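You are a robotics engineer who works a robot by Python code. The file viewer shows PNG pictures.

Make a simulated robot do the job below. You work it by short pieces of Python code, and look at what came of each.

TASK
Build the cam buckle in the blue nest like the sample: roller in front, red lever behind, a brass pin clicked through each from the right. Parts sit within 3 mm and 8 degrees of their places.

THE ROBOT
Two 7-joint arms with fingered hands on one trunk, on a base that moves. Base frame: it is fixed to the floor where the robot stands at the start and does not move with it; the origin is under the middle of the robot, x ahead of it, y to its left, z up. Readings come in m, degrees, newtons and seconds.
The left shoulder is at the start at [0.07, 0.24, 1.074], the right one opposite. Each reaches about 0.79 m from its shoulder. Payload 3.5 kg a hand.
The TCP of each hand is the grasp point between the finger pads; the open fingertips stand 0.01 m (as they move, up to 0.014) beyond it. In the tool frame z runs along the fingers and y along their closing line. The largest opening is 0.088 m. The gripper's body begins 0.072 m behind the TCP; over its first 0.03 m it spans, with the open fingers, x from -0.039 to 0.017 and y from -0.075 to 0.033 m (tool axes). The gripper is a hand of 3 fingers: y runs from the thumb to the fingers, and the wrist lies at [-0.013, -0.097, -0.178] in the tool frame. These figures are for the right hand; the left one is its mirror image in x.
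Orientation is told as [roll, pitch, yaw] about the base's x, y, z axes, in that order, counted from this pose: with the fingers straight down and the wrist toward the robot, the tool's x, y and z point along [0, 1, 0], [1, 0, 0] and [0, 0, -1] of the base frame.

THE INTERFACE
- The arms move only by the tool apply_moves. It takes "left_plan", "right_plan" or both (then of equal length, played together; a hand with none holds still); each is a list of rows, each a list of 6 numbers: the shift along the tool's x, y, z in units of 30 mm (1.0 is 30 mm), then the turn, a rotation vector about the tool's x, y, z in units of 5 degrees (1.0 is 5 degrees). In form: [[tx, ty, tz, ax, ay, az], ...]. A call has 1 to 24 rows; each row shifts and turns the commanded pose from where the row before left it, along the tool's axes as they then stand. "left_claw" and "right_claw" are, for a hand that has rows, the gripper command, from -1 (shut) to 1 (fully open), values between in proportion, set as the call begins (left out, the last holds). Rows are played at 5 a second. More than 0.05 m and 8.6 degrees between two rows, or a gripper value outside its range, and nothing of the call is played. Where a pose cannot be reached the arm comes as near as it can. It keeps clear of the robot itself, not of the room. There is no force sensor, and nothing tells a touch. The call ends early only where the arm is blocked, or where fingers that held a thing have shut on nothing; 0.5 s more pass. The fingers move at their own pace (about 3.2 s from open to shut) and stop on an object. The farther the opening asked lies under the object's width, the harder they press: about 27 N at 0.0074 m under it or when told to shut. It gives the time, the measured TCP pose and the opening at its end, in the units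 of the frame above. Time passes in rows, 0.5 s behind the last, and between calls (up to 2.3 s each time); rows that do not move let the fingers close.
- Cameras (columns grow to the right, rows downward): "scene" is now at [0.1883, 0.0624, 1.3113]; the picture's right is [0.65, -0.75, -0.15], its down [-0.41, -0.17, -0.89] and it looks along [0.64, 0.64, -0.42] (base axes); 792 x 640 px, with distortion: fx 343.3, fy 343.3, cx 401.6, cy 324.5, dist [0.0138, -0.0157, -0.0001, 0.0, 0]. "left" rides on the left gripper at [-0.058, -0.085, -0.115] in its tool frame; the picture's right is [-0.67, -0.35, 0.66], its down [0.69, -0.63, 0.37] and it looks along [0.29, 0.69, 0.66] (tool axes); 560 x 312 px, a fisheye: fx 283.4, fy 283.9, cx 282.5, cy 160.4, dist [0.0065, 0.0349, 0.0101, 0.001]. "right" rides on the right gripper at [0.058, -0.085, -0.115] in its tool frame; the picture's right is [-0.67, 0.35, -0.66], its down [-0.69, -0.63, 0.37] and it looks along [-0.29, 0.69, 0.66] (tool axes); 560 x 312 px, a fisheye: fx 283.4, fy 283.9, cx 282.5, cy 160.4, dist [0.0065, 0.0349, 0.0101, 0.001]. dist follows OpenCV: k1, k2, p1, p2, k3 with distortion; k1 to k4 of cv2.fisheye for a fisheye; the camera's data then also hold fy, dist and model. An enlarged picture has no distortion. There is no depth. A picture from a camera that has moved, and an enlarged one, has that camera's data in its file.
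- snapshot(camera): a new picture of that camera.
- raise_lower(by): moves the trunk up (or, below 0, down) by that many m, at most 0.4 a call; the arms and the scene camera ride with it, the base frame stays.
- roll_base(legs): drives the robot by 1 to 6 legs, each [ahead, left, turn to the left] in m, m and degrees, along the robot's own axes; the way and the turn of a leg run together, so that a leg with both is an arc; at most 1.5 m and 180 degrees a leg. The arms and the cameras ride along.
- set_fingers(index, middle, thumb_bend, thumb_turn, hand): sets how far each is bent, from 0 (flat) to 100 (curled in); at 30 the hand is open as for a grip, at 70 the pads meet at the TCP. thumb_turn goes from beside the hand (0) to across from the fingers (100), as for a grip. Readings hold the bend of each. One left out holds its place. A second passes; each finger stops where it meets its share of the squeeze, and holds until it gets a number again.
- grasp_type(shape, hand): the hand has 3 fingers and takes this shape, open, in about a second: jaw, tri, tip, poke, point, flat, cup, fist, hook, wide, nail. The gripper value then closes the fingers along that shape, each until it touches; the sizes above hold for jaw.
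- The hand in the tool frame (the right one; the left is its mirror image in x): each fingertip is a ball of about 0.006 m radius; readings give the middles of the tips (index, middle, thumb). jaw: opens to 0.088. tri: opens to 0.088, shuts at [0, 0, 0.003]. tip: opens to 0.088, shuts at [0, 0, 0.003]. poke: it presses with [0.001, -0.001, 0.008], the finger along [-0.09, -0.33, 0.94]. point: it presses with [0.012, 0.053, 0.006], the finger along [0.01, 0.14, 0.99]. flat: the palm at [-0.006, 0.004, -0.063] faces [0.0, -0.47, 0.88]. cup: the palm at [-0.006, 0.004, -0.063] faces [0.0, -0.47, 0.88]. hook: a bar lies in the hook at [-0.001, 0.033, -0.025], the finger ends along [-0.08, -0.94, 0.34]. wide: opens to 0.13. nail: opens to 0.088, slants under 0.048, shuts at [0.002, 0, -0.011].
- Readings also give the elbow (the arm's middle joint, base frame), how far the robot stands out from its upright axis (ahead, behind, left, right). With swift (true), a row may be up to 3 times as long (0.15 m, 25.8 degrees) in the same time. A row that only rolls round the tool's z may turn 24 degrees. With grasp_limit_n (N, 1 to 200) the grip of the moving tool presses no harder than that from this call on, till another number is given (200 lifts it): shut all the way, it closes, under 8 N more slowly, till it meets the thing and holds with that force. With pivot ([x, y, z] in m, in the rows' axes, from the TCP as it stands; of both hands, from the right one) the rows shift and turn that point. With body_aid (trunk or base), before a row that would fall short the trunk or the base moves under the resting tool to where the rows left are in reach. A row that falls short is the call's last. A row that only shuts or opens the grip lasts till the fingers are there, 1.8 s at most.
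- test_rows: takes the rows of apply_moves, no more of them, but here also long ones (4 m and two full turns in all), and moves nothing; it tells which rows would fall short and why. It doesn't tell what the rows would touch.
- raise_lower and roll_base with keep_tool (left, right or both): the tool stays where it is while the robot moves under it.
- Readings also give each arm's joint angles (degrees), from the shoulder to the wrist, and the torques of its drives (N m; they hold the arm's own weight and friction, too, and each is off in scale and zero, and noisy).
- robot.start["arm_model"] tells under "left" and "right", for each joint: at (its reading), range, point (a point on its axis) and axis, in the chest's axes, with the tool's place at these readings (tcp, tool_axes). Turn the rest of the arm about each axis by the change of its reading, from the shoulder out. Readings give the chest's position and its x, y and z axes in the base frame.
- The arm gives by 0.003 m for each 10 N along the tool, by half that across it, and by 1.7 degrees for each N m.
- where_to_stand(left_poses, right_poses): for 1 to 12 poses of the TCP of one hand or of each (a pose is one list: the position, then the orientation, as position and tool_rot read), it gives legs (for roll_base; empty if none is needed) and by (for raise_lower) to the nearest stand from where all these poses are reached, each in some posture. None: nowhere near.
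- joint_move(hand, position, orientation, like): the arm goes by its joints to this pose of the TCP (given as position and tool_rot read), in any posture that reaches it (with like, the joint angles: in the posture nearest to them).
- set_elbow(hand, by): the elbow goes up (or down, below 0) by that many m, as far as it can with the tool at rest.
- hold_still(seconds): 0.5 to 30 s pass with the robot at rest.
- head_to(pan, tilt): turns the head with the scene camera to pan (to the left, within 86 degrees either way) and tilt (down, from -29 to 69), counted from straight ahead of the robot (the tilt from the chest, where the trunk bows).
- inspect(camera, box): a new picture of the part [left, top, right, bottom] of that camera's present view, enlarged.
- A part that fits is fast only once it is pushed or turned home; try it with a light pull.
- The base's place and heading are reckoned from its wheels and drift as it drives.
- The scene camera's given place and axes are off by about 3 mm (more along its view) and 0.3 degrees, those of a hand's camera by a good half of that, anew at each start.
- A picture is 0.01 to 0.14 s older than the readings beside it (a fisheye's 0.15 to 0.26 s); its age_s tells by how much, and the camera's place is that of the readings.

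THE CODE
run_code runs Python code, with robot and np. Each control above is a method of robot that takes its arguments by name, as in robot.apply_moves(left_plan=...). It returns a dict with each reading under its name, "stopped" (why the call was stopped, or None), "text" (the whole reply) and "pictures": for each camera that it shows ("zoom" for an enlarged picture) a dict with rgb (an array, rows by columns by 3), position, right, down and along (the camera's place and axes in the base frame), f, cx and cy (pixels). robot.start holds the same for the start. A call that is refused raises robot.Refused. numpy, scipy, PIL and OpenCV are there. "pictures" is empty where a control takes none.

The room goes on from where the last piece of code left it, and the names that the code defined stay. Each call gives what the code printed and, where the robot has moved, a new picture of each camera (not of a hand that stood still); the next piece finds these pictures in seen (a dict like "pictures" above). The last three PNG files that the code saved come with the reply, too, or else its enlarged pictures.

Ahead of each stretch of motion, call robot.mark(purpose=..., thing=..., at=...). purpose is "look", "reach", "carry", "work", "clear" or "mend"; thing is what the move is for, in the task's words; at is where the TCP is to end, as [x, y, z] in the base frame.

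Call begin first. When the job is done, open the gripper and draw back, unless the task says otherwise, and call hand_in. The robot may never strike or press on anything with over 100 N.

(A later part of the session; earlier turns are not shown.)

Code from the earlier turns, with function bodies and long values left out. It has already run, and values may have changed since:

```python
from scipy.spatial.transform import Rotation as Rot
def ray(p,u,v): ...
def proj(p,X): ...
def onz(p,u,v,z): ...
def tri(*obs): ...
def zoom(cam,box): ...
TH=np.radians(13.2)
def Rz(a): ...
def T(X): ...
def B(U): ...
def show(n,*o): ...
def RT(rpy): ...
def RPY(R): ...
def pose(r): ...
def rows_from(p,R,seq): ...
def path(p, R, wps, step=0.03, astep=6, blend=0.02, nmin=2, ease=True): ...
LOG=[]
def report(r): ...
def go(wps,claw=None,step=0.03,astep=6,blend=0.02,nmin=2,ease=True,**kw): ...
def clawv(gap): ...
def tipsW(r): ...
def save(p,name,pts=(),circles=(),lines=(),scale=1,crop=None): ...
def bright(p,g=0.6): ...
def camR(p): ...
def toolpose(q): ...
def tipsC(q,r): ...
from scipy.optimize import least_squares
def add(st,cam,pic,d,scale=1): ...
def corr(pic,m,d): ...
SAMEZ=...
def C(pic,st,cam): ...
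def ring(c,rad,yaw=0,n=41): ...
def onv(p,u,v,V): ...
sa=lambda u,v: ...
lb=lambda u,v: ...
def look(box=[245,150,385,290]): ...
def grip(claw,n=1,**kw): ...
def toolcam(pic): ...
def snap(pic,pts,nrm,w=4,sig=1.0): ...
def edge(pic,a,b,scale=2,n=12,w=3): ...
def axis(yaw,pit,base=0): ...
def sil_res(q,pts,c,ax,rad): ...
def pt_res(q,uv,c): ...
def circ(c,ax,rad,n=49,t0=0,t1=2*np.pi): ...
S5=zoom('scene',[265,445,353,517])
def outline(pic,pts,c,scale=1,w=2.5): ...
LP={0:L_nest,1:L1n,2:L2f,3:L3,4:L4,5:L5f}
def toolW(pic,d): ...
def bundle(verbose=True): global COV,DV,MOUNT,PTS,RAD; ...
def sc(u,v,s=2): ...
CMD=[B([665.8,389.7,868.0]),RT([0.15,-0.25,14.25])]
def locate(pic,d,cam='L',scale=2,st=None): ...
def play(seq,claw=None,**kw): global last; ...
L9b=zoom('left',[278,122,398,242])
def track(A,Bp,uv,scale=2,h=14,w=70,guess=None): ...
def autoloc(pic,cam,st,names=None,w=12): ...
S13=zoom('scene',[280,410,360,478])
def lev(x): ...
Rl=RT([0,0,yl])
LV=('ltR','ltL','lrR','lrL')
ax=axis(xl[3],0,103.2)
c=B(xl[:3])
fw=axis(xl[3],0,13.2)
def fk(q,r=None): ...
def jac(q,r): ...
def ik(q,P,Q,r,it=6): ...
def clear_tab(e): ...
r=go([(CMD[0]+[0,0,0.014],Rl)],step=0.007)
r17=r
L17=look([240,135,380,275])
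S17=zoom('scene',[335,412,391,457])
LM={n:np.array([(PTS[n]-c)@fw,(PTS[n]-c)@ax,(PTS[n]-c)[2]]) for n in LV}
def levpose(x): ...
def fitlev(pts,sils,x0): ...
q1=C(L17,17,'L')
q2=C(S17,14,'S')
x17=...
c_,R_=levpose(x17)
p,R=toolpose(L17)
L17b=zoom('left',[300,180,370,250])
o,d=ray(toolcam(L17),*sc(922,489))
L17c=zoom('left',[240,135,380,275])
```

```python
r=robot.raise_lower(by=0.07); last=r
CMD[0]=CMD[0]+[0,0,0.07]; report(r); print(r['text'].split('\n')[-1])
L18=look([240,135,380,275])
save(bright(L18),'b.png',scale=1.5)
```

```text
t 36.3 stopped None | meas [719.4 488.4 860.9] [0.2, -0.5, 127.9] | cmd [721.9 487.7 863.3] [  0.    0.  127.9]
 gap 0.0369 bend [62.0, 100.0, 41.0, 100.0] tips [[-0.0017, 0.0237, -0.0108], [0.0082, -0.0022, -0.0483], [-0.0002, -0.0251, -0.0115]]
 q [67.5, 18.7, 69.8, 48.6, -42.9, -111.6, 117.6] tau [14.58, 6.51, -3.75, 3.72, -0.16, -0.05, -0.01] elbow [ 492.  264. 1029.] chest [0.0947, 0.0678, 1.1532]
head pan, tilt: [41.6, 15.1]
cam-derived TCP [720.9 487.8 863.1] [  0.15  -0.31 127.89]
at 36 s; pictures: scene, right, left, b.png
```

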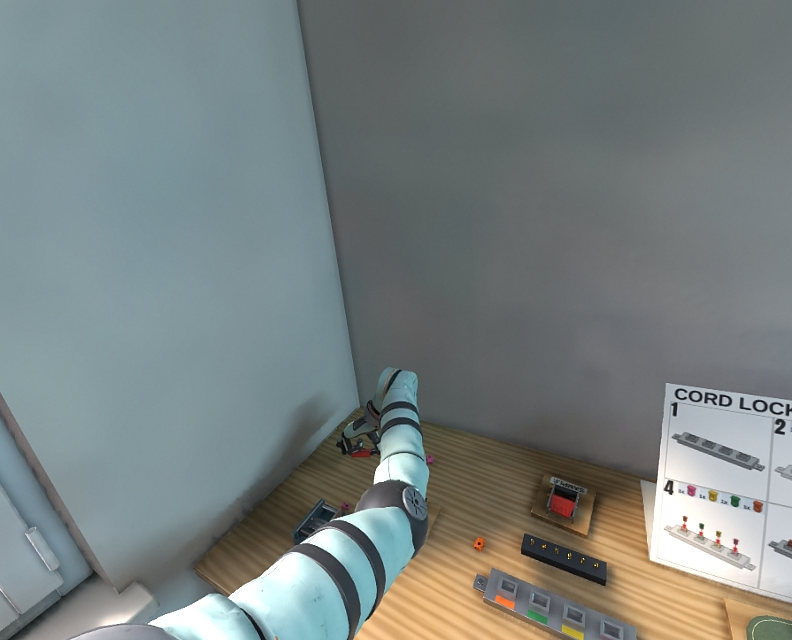

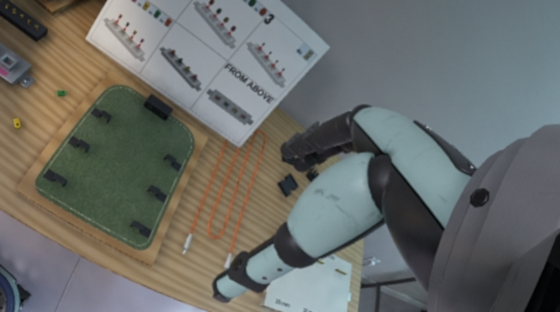

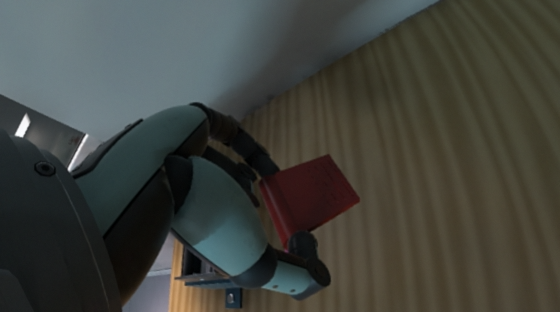

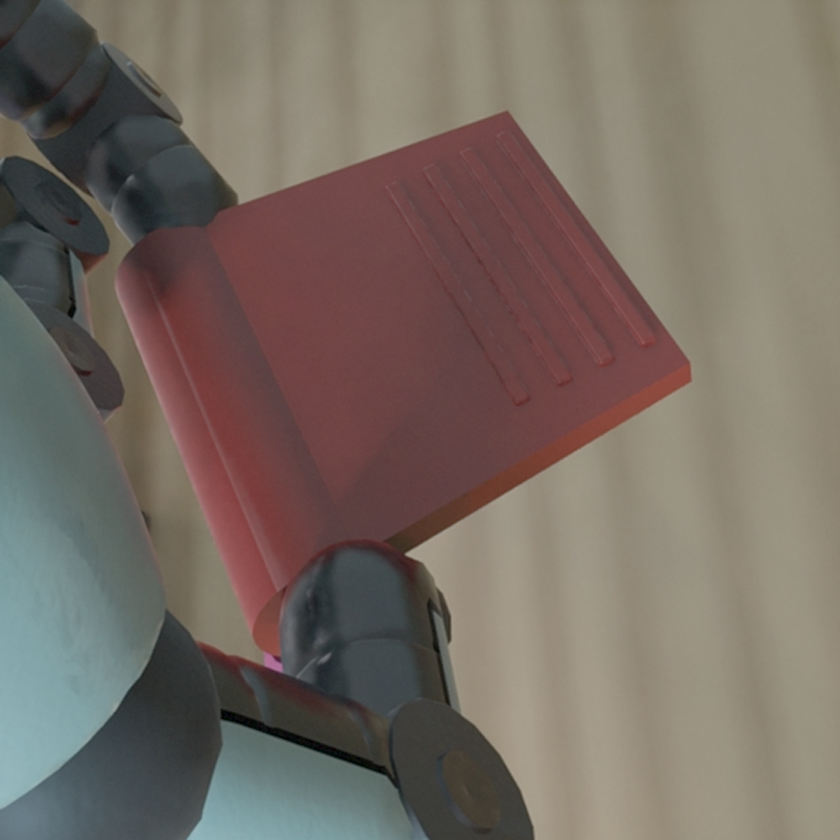

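```python
Rq=RT([0,0,103.4])
r=go([(B([592,491.3,860]),Rq),(B([575.5,491.3,841]),Rq)],step=0.028,blend=0.02); r19=r
L19=look([235,130,417,312])
uv=proj(robot.snapshot(camera='scene')['pictures']['scene'],B([572,488,830]))[0]; print(uv)
SB=[uv[0]-33,uv[1]-27,uv[0]+33,uv[1]+27]
S19=zoom('scene',SB)
NP=('hRf','hRr','hLf','hLr','wRf','wRr','wRfi','wRri','wLf','wLfo','bolt','tfr','trr','nrr','nLf')
save(bright(C(L19,19,'L')),'a.png',scale=2,pts=[PTS[n] for n in NP]); save(bright(C(S19,19,'S')),'b.png',scale=1.5,pts=[PTS[n] for n in NP])
```

```text
t 38.4 stopped None | meas [575.4 492.  840.1] [-0.3, 0.0, 103.6] | cmd [575.5 491.3 841. ] [  0.    0.  103.4]
 gap 0.0367 bend [62.0, 100.0, 41.0, 100.0] tips [[-0.0017, 0.0237, -0.0108], [0.0082, -0.0022, -0.0483], [-0.0009, -0.025, -0.0107]]
 q [39.1, -2.3, 59.0, 107.8, -17.4, -112.4, 74.2] tau [9.65, 3.78, -2.7, 4.36, -0.04, 0.13, -0.04] elbow [368. 221. 895.] chest [0.0945, 0.0675, 1.1528]
cam-derived TCP [573.4 491.1 841.9] [ -0.13  -0.07 103.61]
[320.2966 518.9735]
at 38 s; pictures: scene, left, a.png, b.png
```

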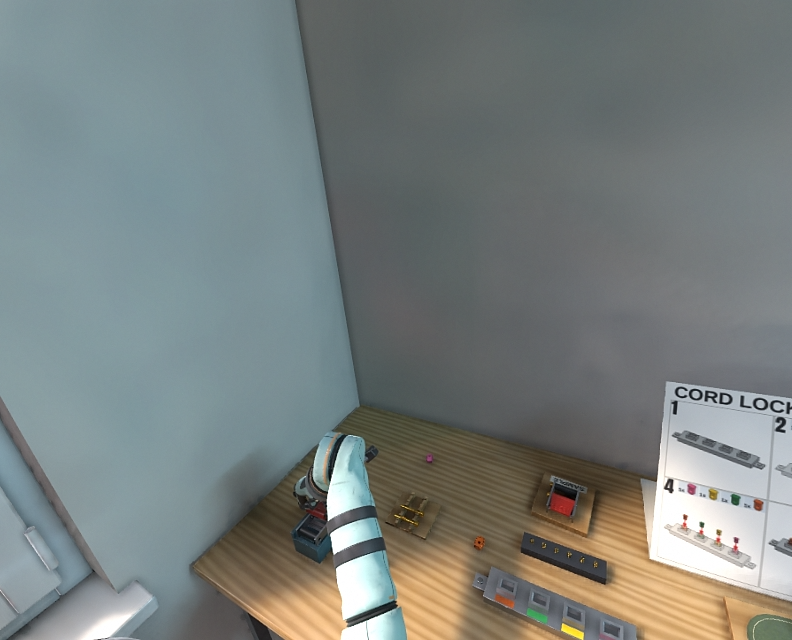

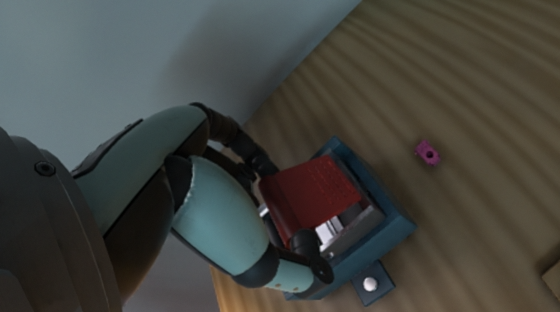

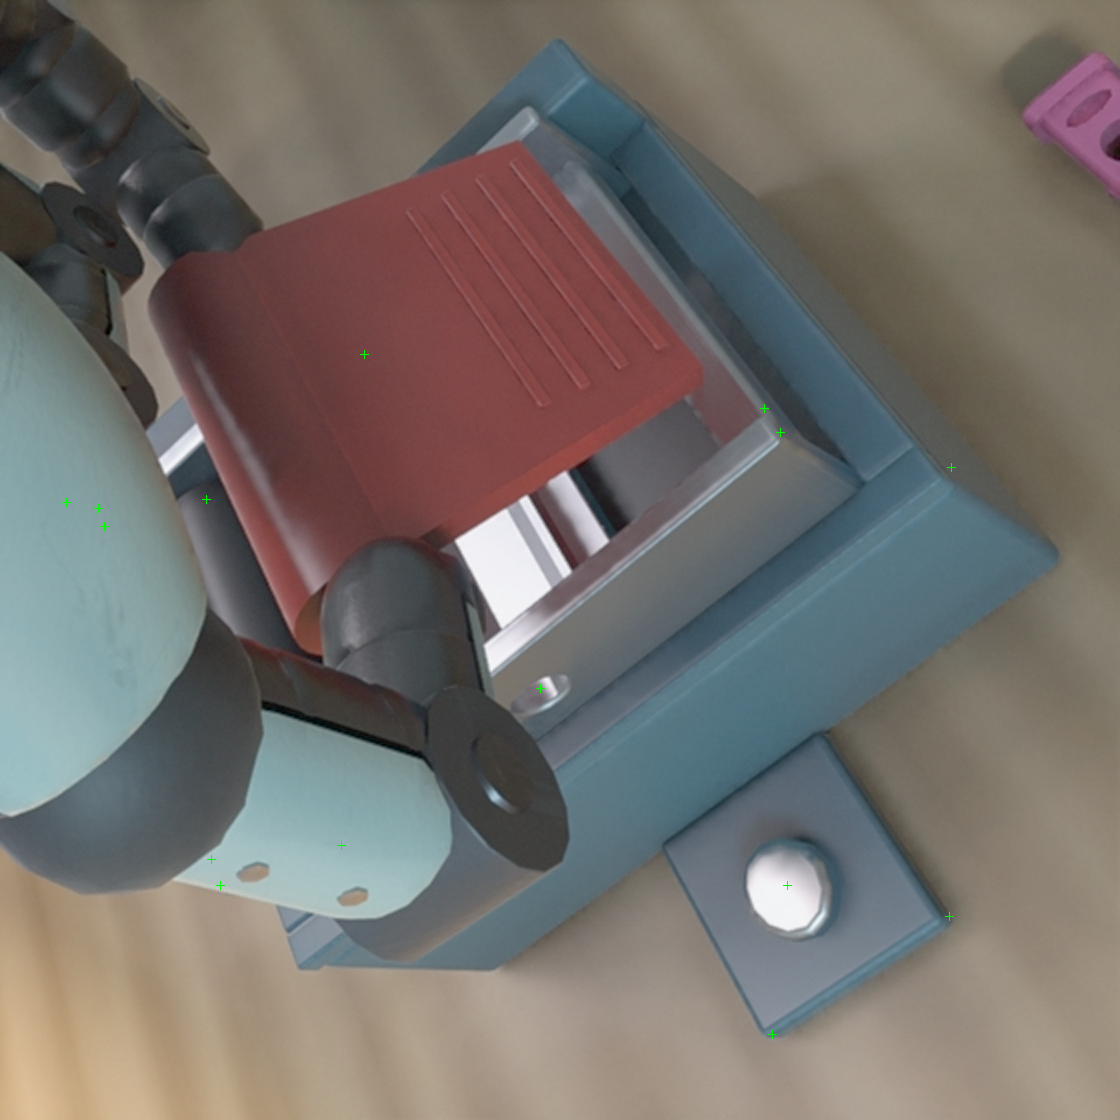

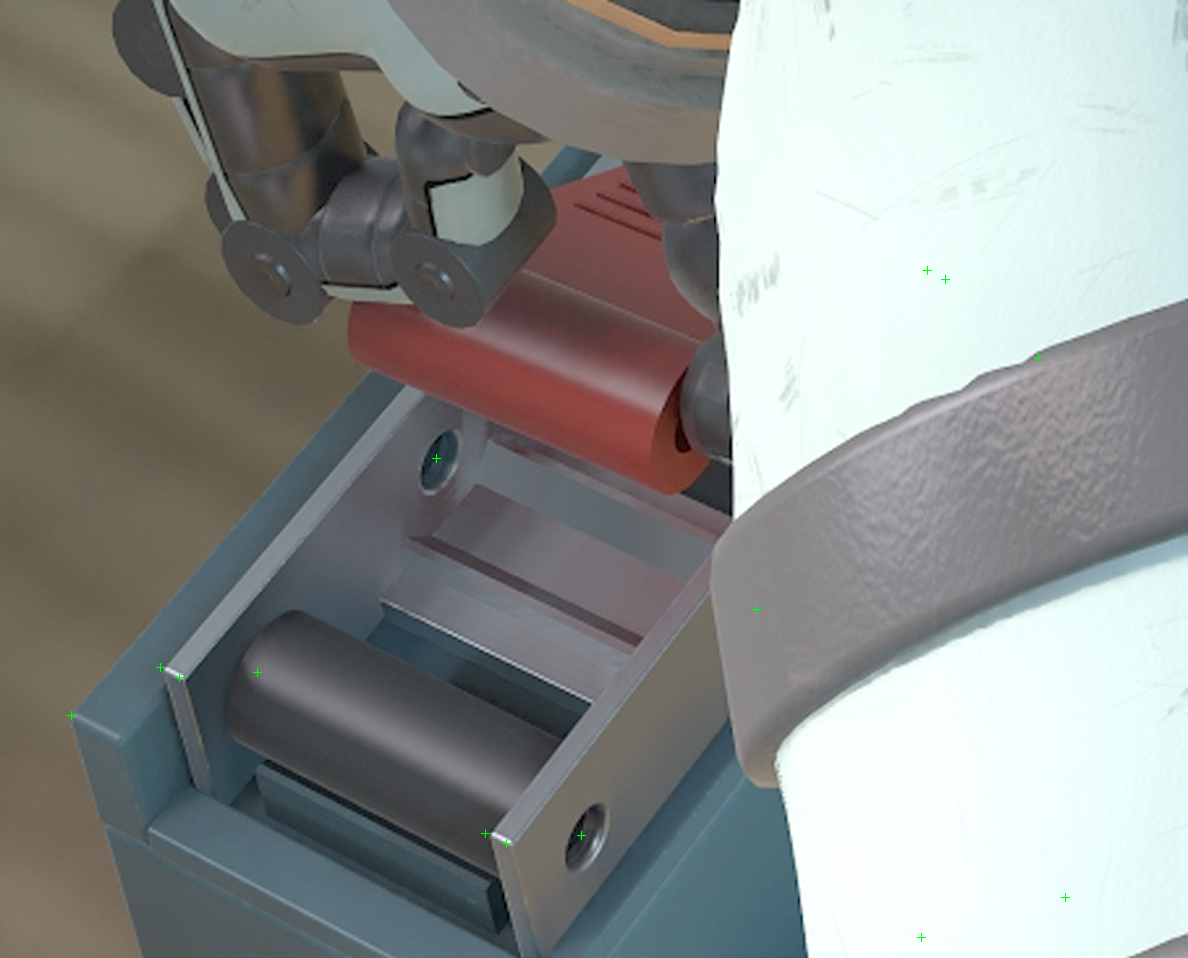

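```python
add(19,'L',L19,dict(hRr=(541,695),bolt=(787,889),wRr=(781,440),wRri=(763,413),tfr=(768,1035),trr=(947,917),wLr=(543,122),wLro=(529,105),nLr=(558,39),nbrr=(1061,556)),2)
add(19,'S',S19,dict(hRf=(587,837),hLr=(440,462),wRf=(513,844),wRfi=(491,834),wLf=(186,679),wLfo=(164,669),nLf=(73,716)),1.5)
add(5,'S',S5,dict(wLr=(604,192),wLro=(590,187),nLr=(588,162),nbrr=(987,524)),1.5)
add(13,'S',S13,dict(wLr=(450,690),wLro=(435,684)),1.5)
add(9,'L',L9b,dict(nbrr=(501,268)),2)
LP[19]=L19
SAMEZ[4]+=['wLr','wLro'];SAMEZ[-1]+=['nbrr'];SAMEZ.append(['nLf','nLr'])
bundle(False)
for n in NP+('wLr','wLro','nLr'): print(n,np.round(T(PTS[n]),1))
p,R=toolW(L19,DV[(19,'L')]); print('TCP',T(p),RPY(R),DV[(19,'L')],DV[(19,'S')])
S19b=zoom('scene',[301,498,333,524]); L19b=zoom('left',[250,145,370,265])
save(bright(S19b),'a.png',scale=1.5);save(bright(L19b),'b.png',scale=2)
```

```text
outlier (0, 'S') tfr [-1.3203  3.1888]
outlier (1, 'L') a1 [-2.694   0.5025]
outlier (1, 'L') b2 [ 0.406  -2.8469]
outlier (5, 'S') capi5 [ 0.4192 -3.9378]
outlier (9, 'L') tfr [-1.5397 -2.4385]
outlier (9, 'L') nbrr [-2.5184  0.1538]
rms 0.6943738696486218 {'S': array([-1.274 , -2.6237,  0.4773, -0.0563,  0.1413,  0.0192]), 'L': array([-0.9255,  1.1502,  0.7895, -0.08  , -0.0016, -0.1351])} [5.8485 5.6015 6.7857] sd [1.0986 1.0359 1.1306 0.0866 0.1015 0.0922 0.254  0.2879 0.4305 0.0871 0.0828 0.0966]
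hRf [543.2 466.4 825.7]
hRr [571.2 466.1 825.8]
hLf [543.3 511.2 825.8]
hLr [571.3 511.1 825.8]
wRf [534.4 466.5 835.3]
wRr [606.9 466.2 835.3]
wRfi [534.4 469.2 835.3]
wRri [607.  469.  835.3]
wLf [534.5 511.4 835.3]
wLfo [534.5 514.2 835.3]
bolt [569.  449.7 787.9]
tfr [557.7 439.9 784.5]
trr [581.  440.  784.3]
nrr [613.9 462.  818. ]
nLf [528.4 522.1 831.5]
wLr [607.1 511.  835.3]
wLro [607.1 513.9 835.3]
nLr [613.4 521.3 831.4]
TCP [573.7703 491.1105 842.6885] [ -0.1478  -0.0517 103.5943] [ 0.2549  0.0989  0.861  -0.0173 -0.0215 -0.0155] [-0.1983  0.1312 -0.0294  0.0373  0.0198 -0.0232]
at 38 s; pictures: a.png, b.png
```

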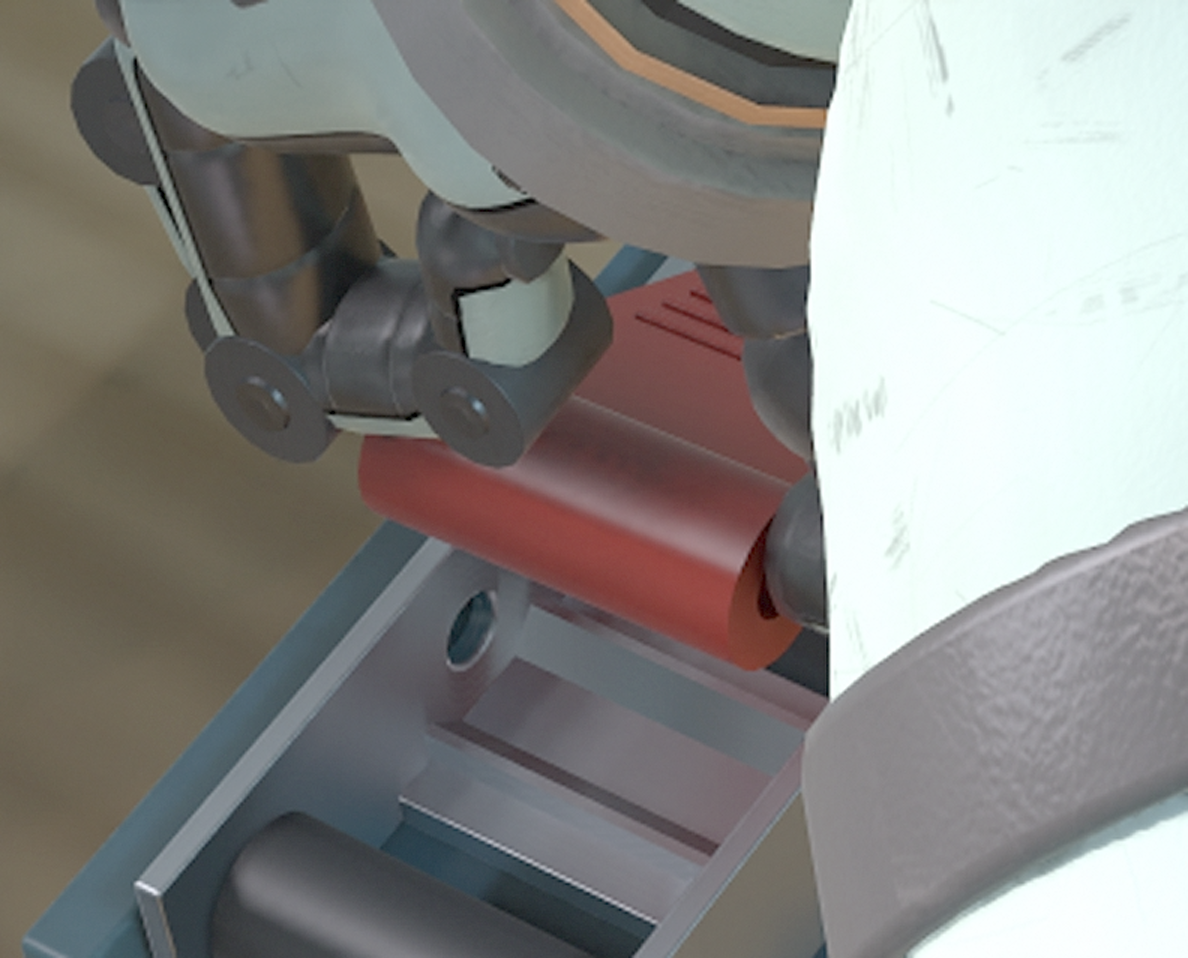

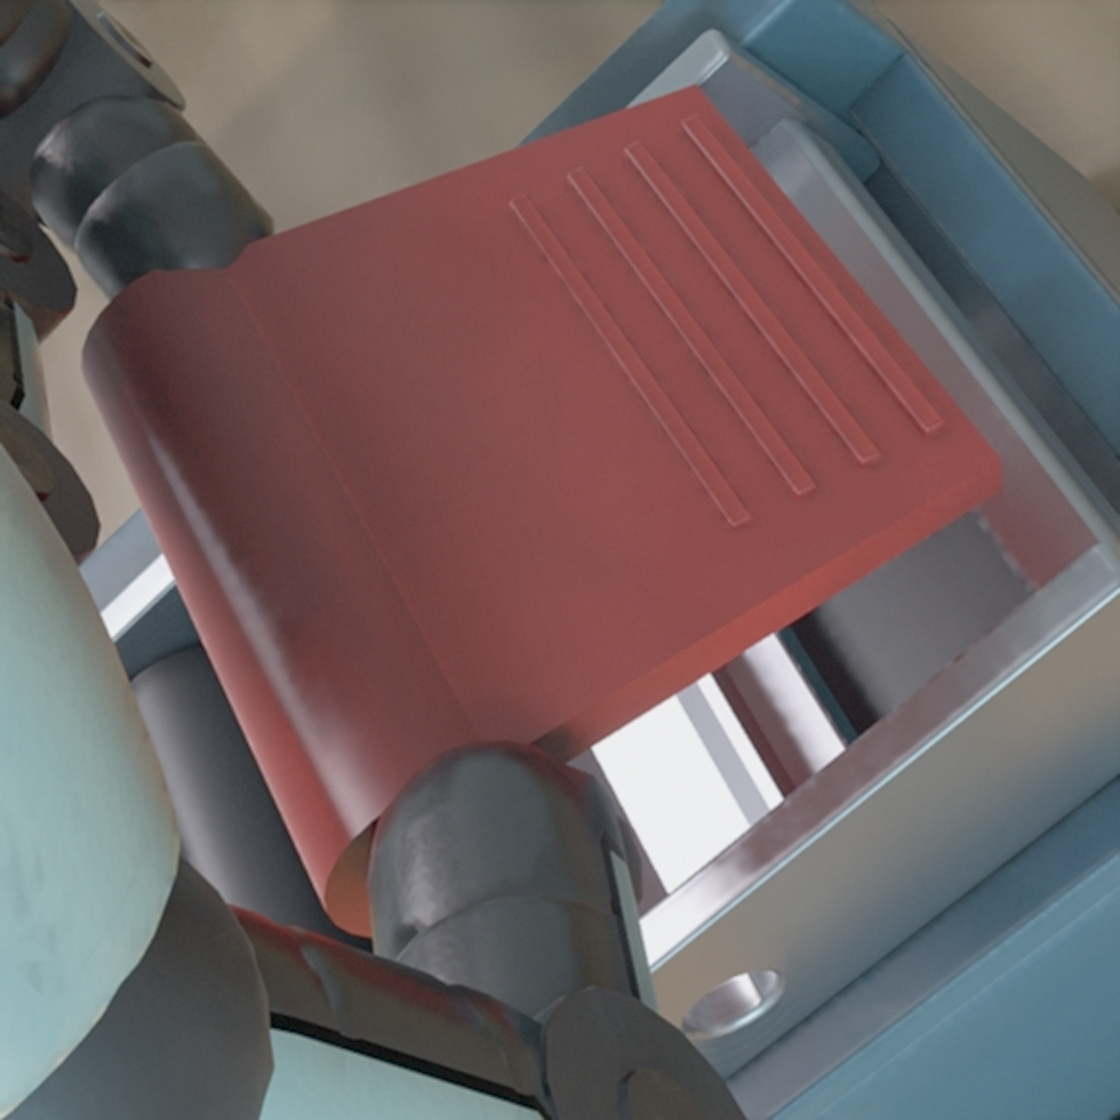

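```python
def rim_res(q,pts,c_,ax_,rad):
    P=proj(q,circ(c_,ax_,rad,n=181)); A=P[:-1];D=P[1:]-A; out=[]
    k=((c_-q['position'])@q['along'])/q['f']*1000
    for u in pts:
        t=np.clip(((u-A)*D).sum(1)/(D*D).sum(1),0,1); E=u-(A+t[:,None]*D); i=np.argmin((E*E).sum(1))
        out.append((D[i,0]*E[i,1]-D[i,1]*E[i,0])/np.linalg.norm(D[i])*k)
    return np.array(out)
q1=C(L19b,19,'L');q2=C(S19b,19,'S')
sils=[(q1,edge(L19b,(88,378),(322,895),w=2,n=16)),(q2,edge(S19b,(380,513),(740,667),1.5,w=2,n=16))]
rims=[(q1,-1,outline(L19b,[(368,827),(345,852),(330,880),(326,905),(338,928),(360,936)],(400,870),2,w=1.5)),
(q1,1,outline(L19b,[(83,350),(92,324),(112,300),(140,277)],(180,345),2,w=2)),
(q2,-1,outline(S19b,[(765,527),(748,556),(735,590),(729,630),(736,660),(758,669),(785,648)],(775,590),1.5,w=2)),
(q2,1,outline(S19b,[(364,445),(359,470),(361,495)],(410,460),1.5,w=2))]
pts=[(q1,'ltL',sc(698,85)),(q1,'ltR',sc(1001,460))]
def f(x):
    c_,R_=levpose(x)
    return np.concatenate([pt_res(q,uv,c_+R_@LM[n])/.25 for q,n,uv in pts]+[sil_res(q,e,c_,R_[:,1],.007)/.15 for q,e in sils]+[rim_res(q,e,c_+sg*R_[:,1]*x[6]/2e3,R_[:,1],.007)/.15 for q,sg,e in rims])
s=least_squares(f,[571,490,851,0,0,14,41],loss='soft_l1');print(np.round(s.x,2),np.std(s.fun),np.sqrt(np.diag(np.linalg.inv(s.jac.T@s.jac))));x19=s.x
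c_,R_=levpose(x19)
def levlines(c_,R_): return [circ(c_+sg*R_[:,1]*x19[6]/2e3,R_[:,1],.007) for sg in (-1,1)]+[[c_+R_@LM[n] for n in ('lrR','ltR','ltL','lrL','lrR')]]
fr=[[PTS[n] for n in ('wRf','wRr','wRri','wRfi','wRf')],[PTS[n] for n in ('wLf','wLr','wLro','wLfo','wLf')]]
save(bright(q1),'a.png',scale=2,lines=levlines(c_,R_)+fr);save(bright(q2),'b.png',scale=1.5,lines=levlines(c_,R_)+fr)
print(T(c_+R_@LM['ltR']),T(c_+R_@LM['ltL']))
for t in np.array(r19['left_fingertips'])[[0,2]]: print(T(p+R@t))
```

```text
[570.98 490.99 851.18   1.82   0.59  15.6   41.18] 0.9909981981955782 [0.0332 0.13   0.0548 0.136  0.2259 0.5983 0.2755]
[605.3658 475.0486 837.4329] [604.4196 509.1632 837.7087]
[575.2793 514.8117 853.5142]
[574.8147 466.1075 853.3682]
at 38 s; pictures: a.png, b.png
```

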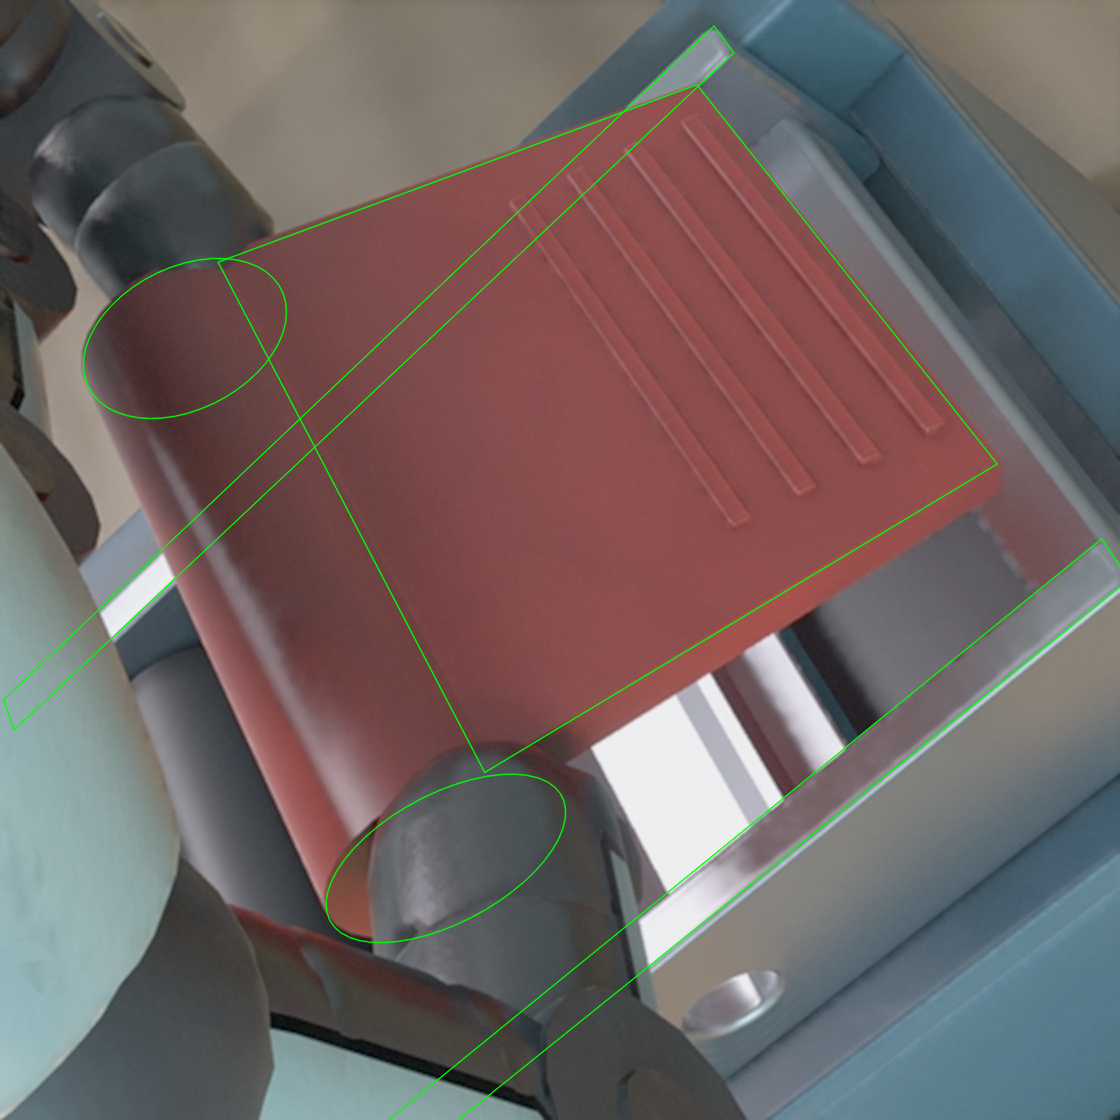

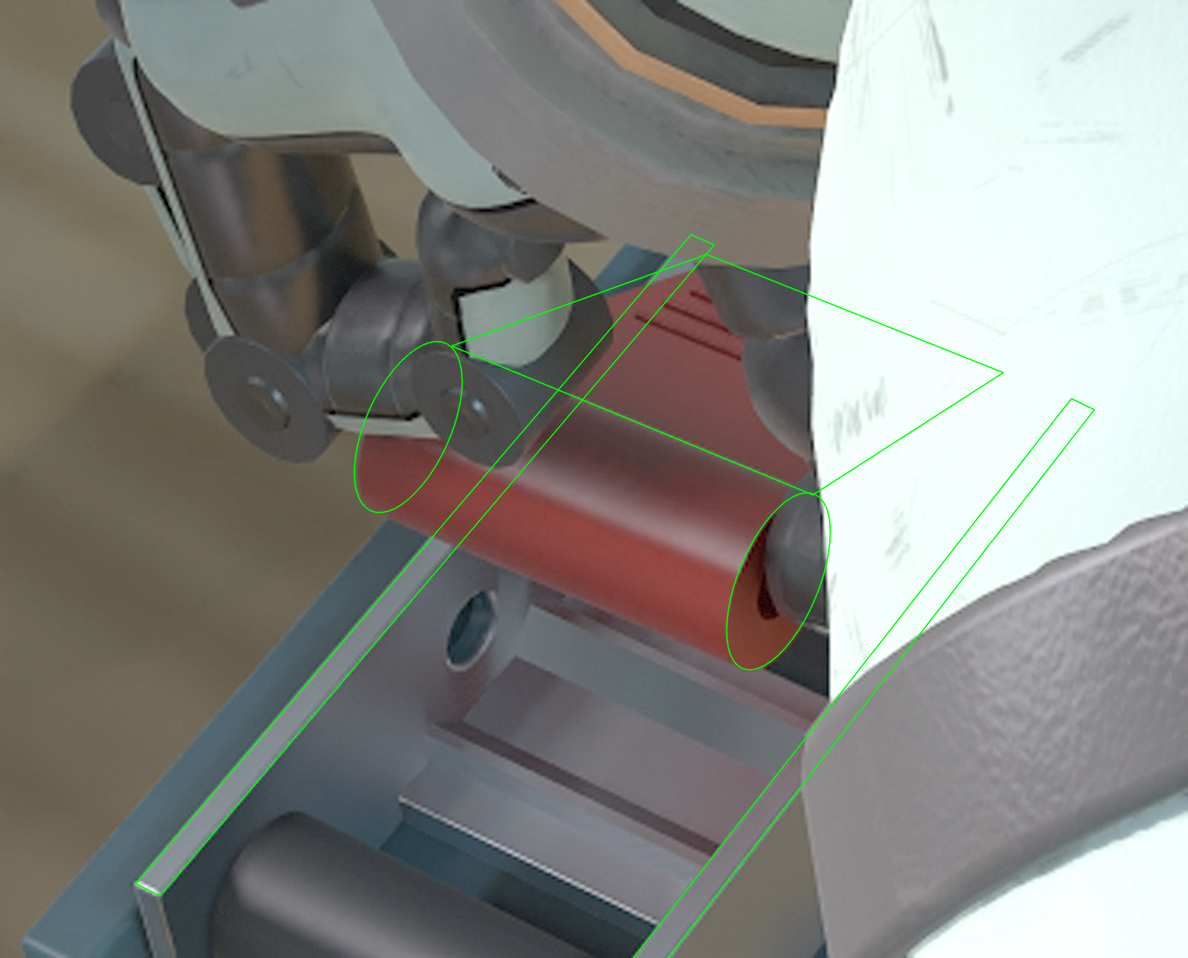

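```python
def rotT(R,axis_,deg): return Rot.from_rotvec(B(axis_)*1000*np.radians(deg)).as_matrix()@R
Rq2=rotT(rotT(Rq,[0,0,1],-2.0),[1,0,0],-0.5)
r=go([(CMD[0]+B([1.5,-0.87,-7.7]),Rq2)],step=0.006); r20=r
L20=look([235,130,417,312]);S20=zoom('scene',SB)
def reloc(A,pic,ref,cam,st,s,w=14):
    q=corr(pic,MOUNT[cam],np.zeros(6)); d={};H,W=pic['rgb'].shape[:2]
    for n,uv in ref.items():
        g_=proj(q,PTS[n])[0];u0=sc(*uv,s)
        if not(16<g_[0]<W-16 and 16<g_[1]<H-16 and 15<u0[0]<W-16 and 15<u0[1]<H-16): continue
        o,m=track(A,pic,uv,s,w=w,guess=g_)
        if m>0.8: d[n]=o
    print(cam,list(d)); return locate(pic,d,cam,s,st)
R19L=dict(hRr=(541,695),bolt=(787,889),wRr=(781,440),wRri=(763,413),tfr=(768,1035),trr=(947,917),wLr=(543,122),wLro=(529,105),nLr=(558,39),nbrr=(1061,556))
R19S=dict(hRf=(587,837),hLr=(440,462),wRf=(513,844),wRfi=(491,834),wLf=(186,679),wLfo=(164,669),nLf=(73,716))
reloc(L19,L20,R19L,'L',20,2);reloc(S19,S20,R19S,'S',20,1.5)
p19,R19=toolW(L19,DV[(19,'L')]);c19,Q19=levpose(x19)
def lev_now(pic,st):
    p,R=toolW(pic,DV[(st,'L')]);c_=p+R@R19.T@(c19-p19);R_=R@R19.T@Q19
    print('lever (if rigid)',np.round(T(c_),2),np.round(Rot.from_matrix(Rz(TH).T@R_).as_euler('ZXY',degrees=True),2));return c_,R_
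c_,R_=lev_now(L20,20)
save(bright(C(L20,20,'L')),'a.png',scale=2,lines=levlines(c_,R_)+fr);save(bright(C(S20,20,'S')),'b.png',scale=1.5,lines=levlines(c_,R_)+fr)
```

```text
t 39.0 stopped None | meas [576.3 491.1 832.6] [0.1, 0.4, 101.6] | cmd [577.  490.4 833.3] [ -0.    0.5 101.4]
 gap 0.0367 bend [62.0, 100.0, 41.0, 100.0] tips [[-0.0017, 0.0237, -0.0108], [0.0082, -0.0022, -0.0483], [-0.0009, -0.025, -0.0107]]
 q [36.3, -1.2, 56.5, 107.1, -13.3, -113.8, 75.7] tau [8.7, 4.53, -2.46, 4.24, -0.01, 0.26, 0.0] elbow [358. 228. 889.] chest [0.095, 0.0696, 1.1523]
cam-derived TCP [574.4 490.7 834.8] [  0.05   0.46 101.66]
L ['hRr', 'bolt', 'wRr', 'wRri', 'tfr', 'trr', 'wLr', 'wLro', 'nbrr']
view corr [-0.33 -0.5   1.61 -0.02  0.02  0.05] res [-0.3 -0.5 -0.5 -0.6 -0.1 -0.5  0.5  0.2  1.8  0.7 -0.3  0.2 -1.  -0.6 -0.2  0.2  0.   1.1]
TCP [573.9 490.2 836.4] [  0.08   0.48 101.71]
S ['hRf', 'hLr', 'wRf', 'wRfi', 'wLf', 'wLfo', 'nLf']
view corr [-0.31  0.09 -0.05  0.02 -0.   -0.03] res [-0.1 -0.7  1.  -1.3 -1.1  0.6 -0.4  0.6 -1.1  0.2  0.4  0.1  1.2  0.3]
lever (if rigid) [571.11 490.24 844.89] [-0.07  0.07 15.84]
at 39 s; pictures: scene, left, a.png, b.png
```

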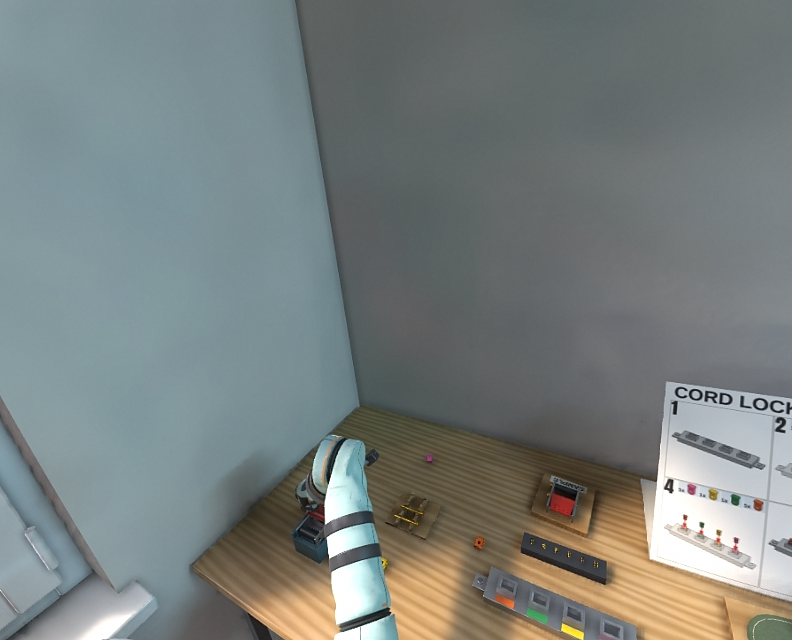

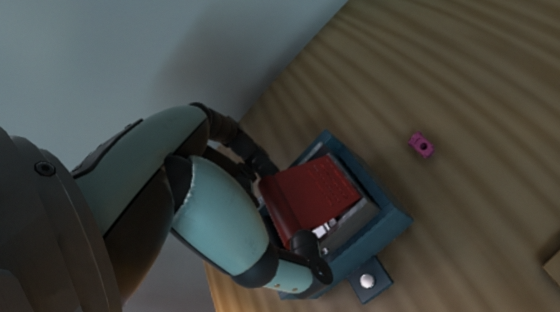

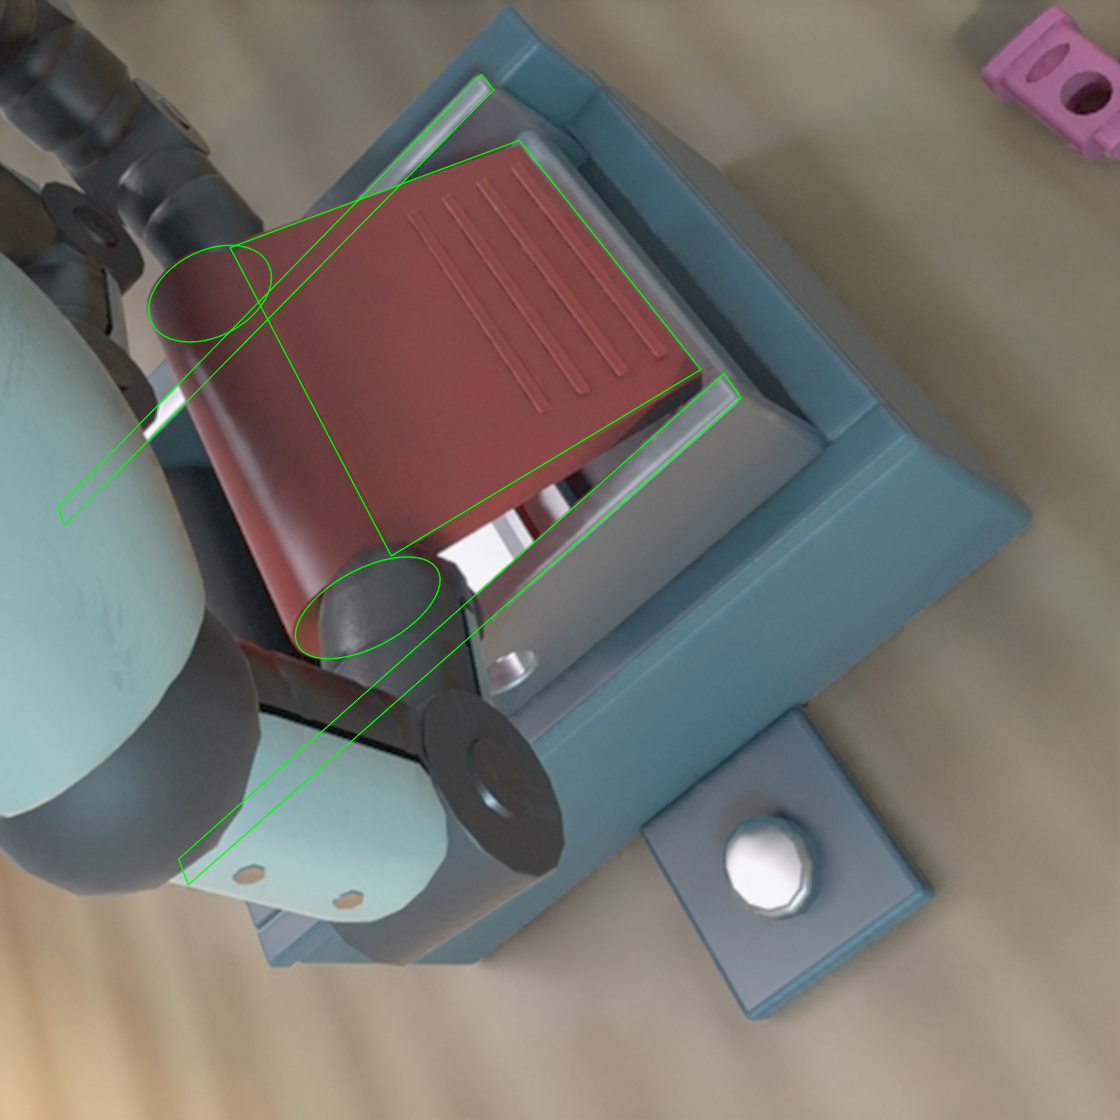

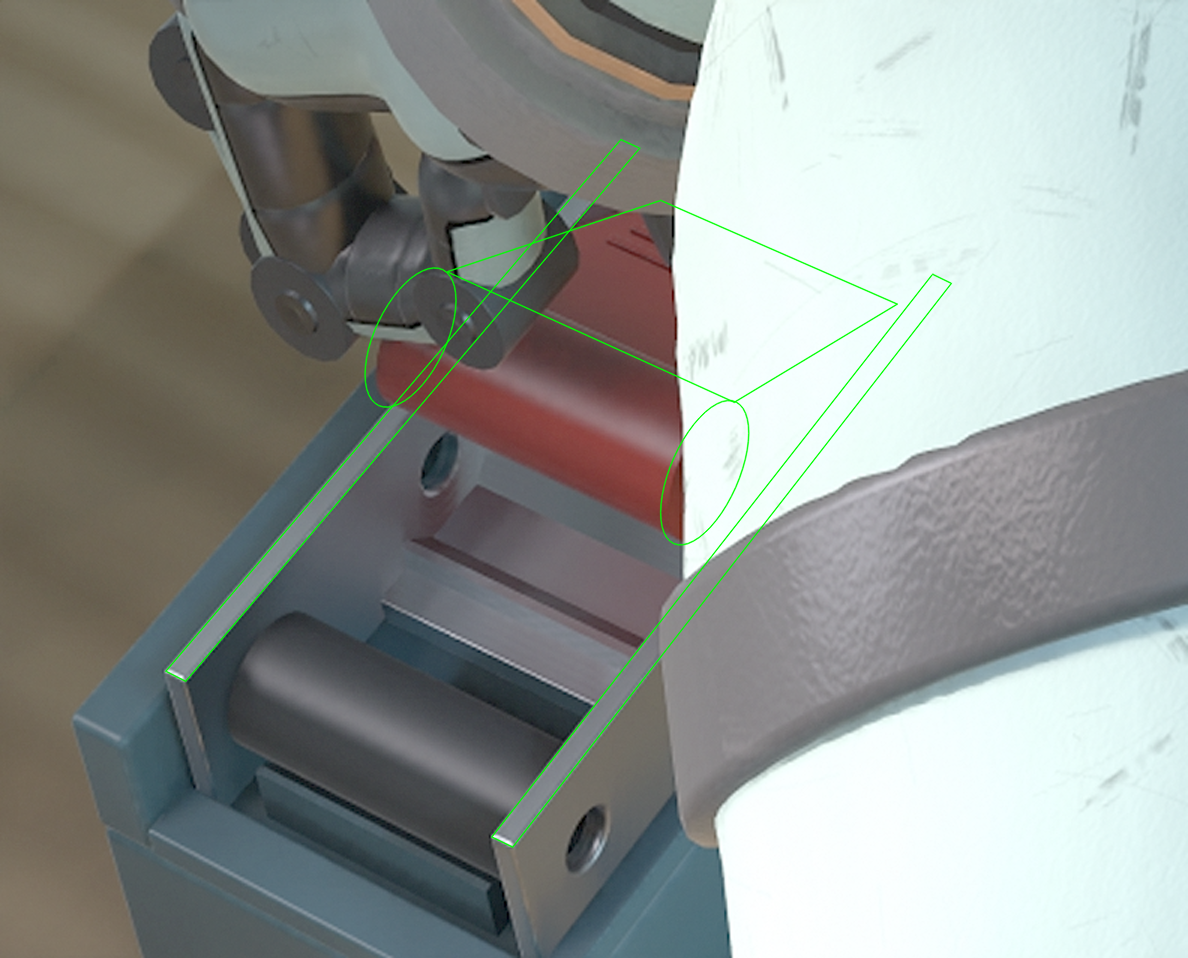

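```python
L20b=zoom('left',[250,145,370,265]);S20b=zoom('scene',[301,498,333,524])
q1=C(L20b,20,'L');q2=C(S20,20,'S')
a1,m1=track(L19b,L20b,(698,85),w=8);a2,m2=track(L19b,L20b,(1001,460),w=8);print(a1,m1,a2,m2)
sils=[(q1,edge(L20b,(88,380),(320,895),w=3,n=16)),(q2,edge(S20,(392,406),(670,536),1.5,w=2,n=16))]
rims=[(q1,-1,outline(L20b,[(366,830),(343,855),(328,883),(324,908),(336,931)],(400,870),2,w=2.5)),
(q1,1,outline(L20b,[(83,352),(92,326),(112,302),(140,279)],(180,345),2,w=3)),
(q2,1,outline(S20,[(380,348),(376,368),(378,390)],(420,360),1.5,w=2))]
pts=[(q1,'ltL',sc(*a1)),(q1,'ltR',sc(*a2))]
pts=[k for k,m in zip(pts,(m1,m2)) if m>.8]
s=least_squares(lambda x:np.r_[f(x),(x[6]-41)/.1,(x[5]-16)/2],[571,490,845,0,0,15,41],loss='soft_l1');print(np.round(s.x,2),np.std(s.fun));x20=s.x
c_,R_=levpose(x20)
save(bright(q1),'a.png',scale=2,lines=levlines(c_,R_)+fr);save(bright(C(S20b,20,'S')),'b.png',scale=1.5,lines=levlines(c_,R_)+fr)
```

```text
(np.float64(692.5679861903191), np.float64(101.0)) 0.36159926652908325 (np.float64(985.0), np.float64(453.42245894670486)) 0.6981632709503174
[571.46 489.73 845.72  -0.48  -0.09  16.    40.95] 1.06659580134447
at 39 s; pictures: a.png, b.png
```

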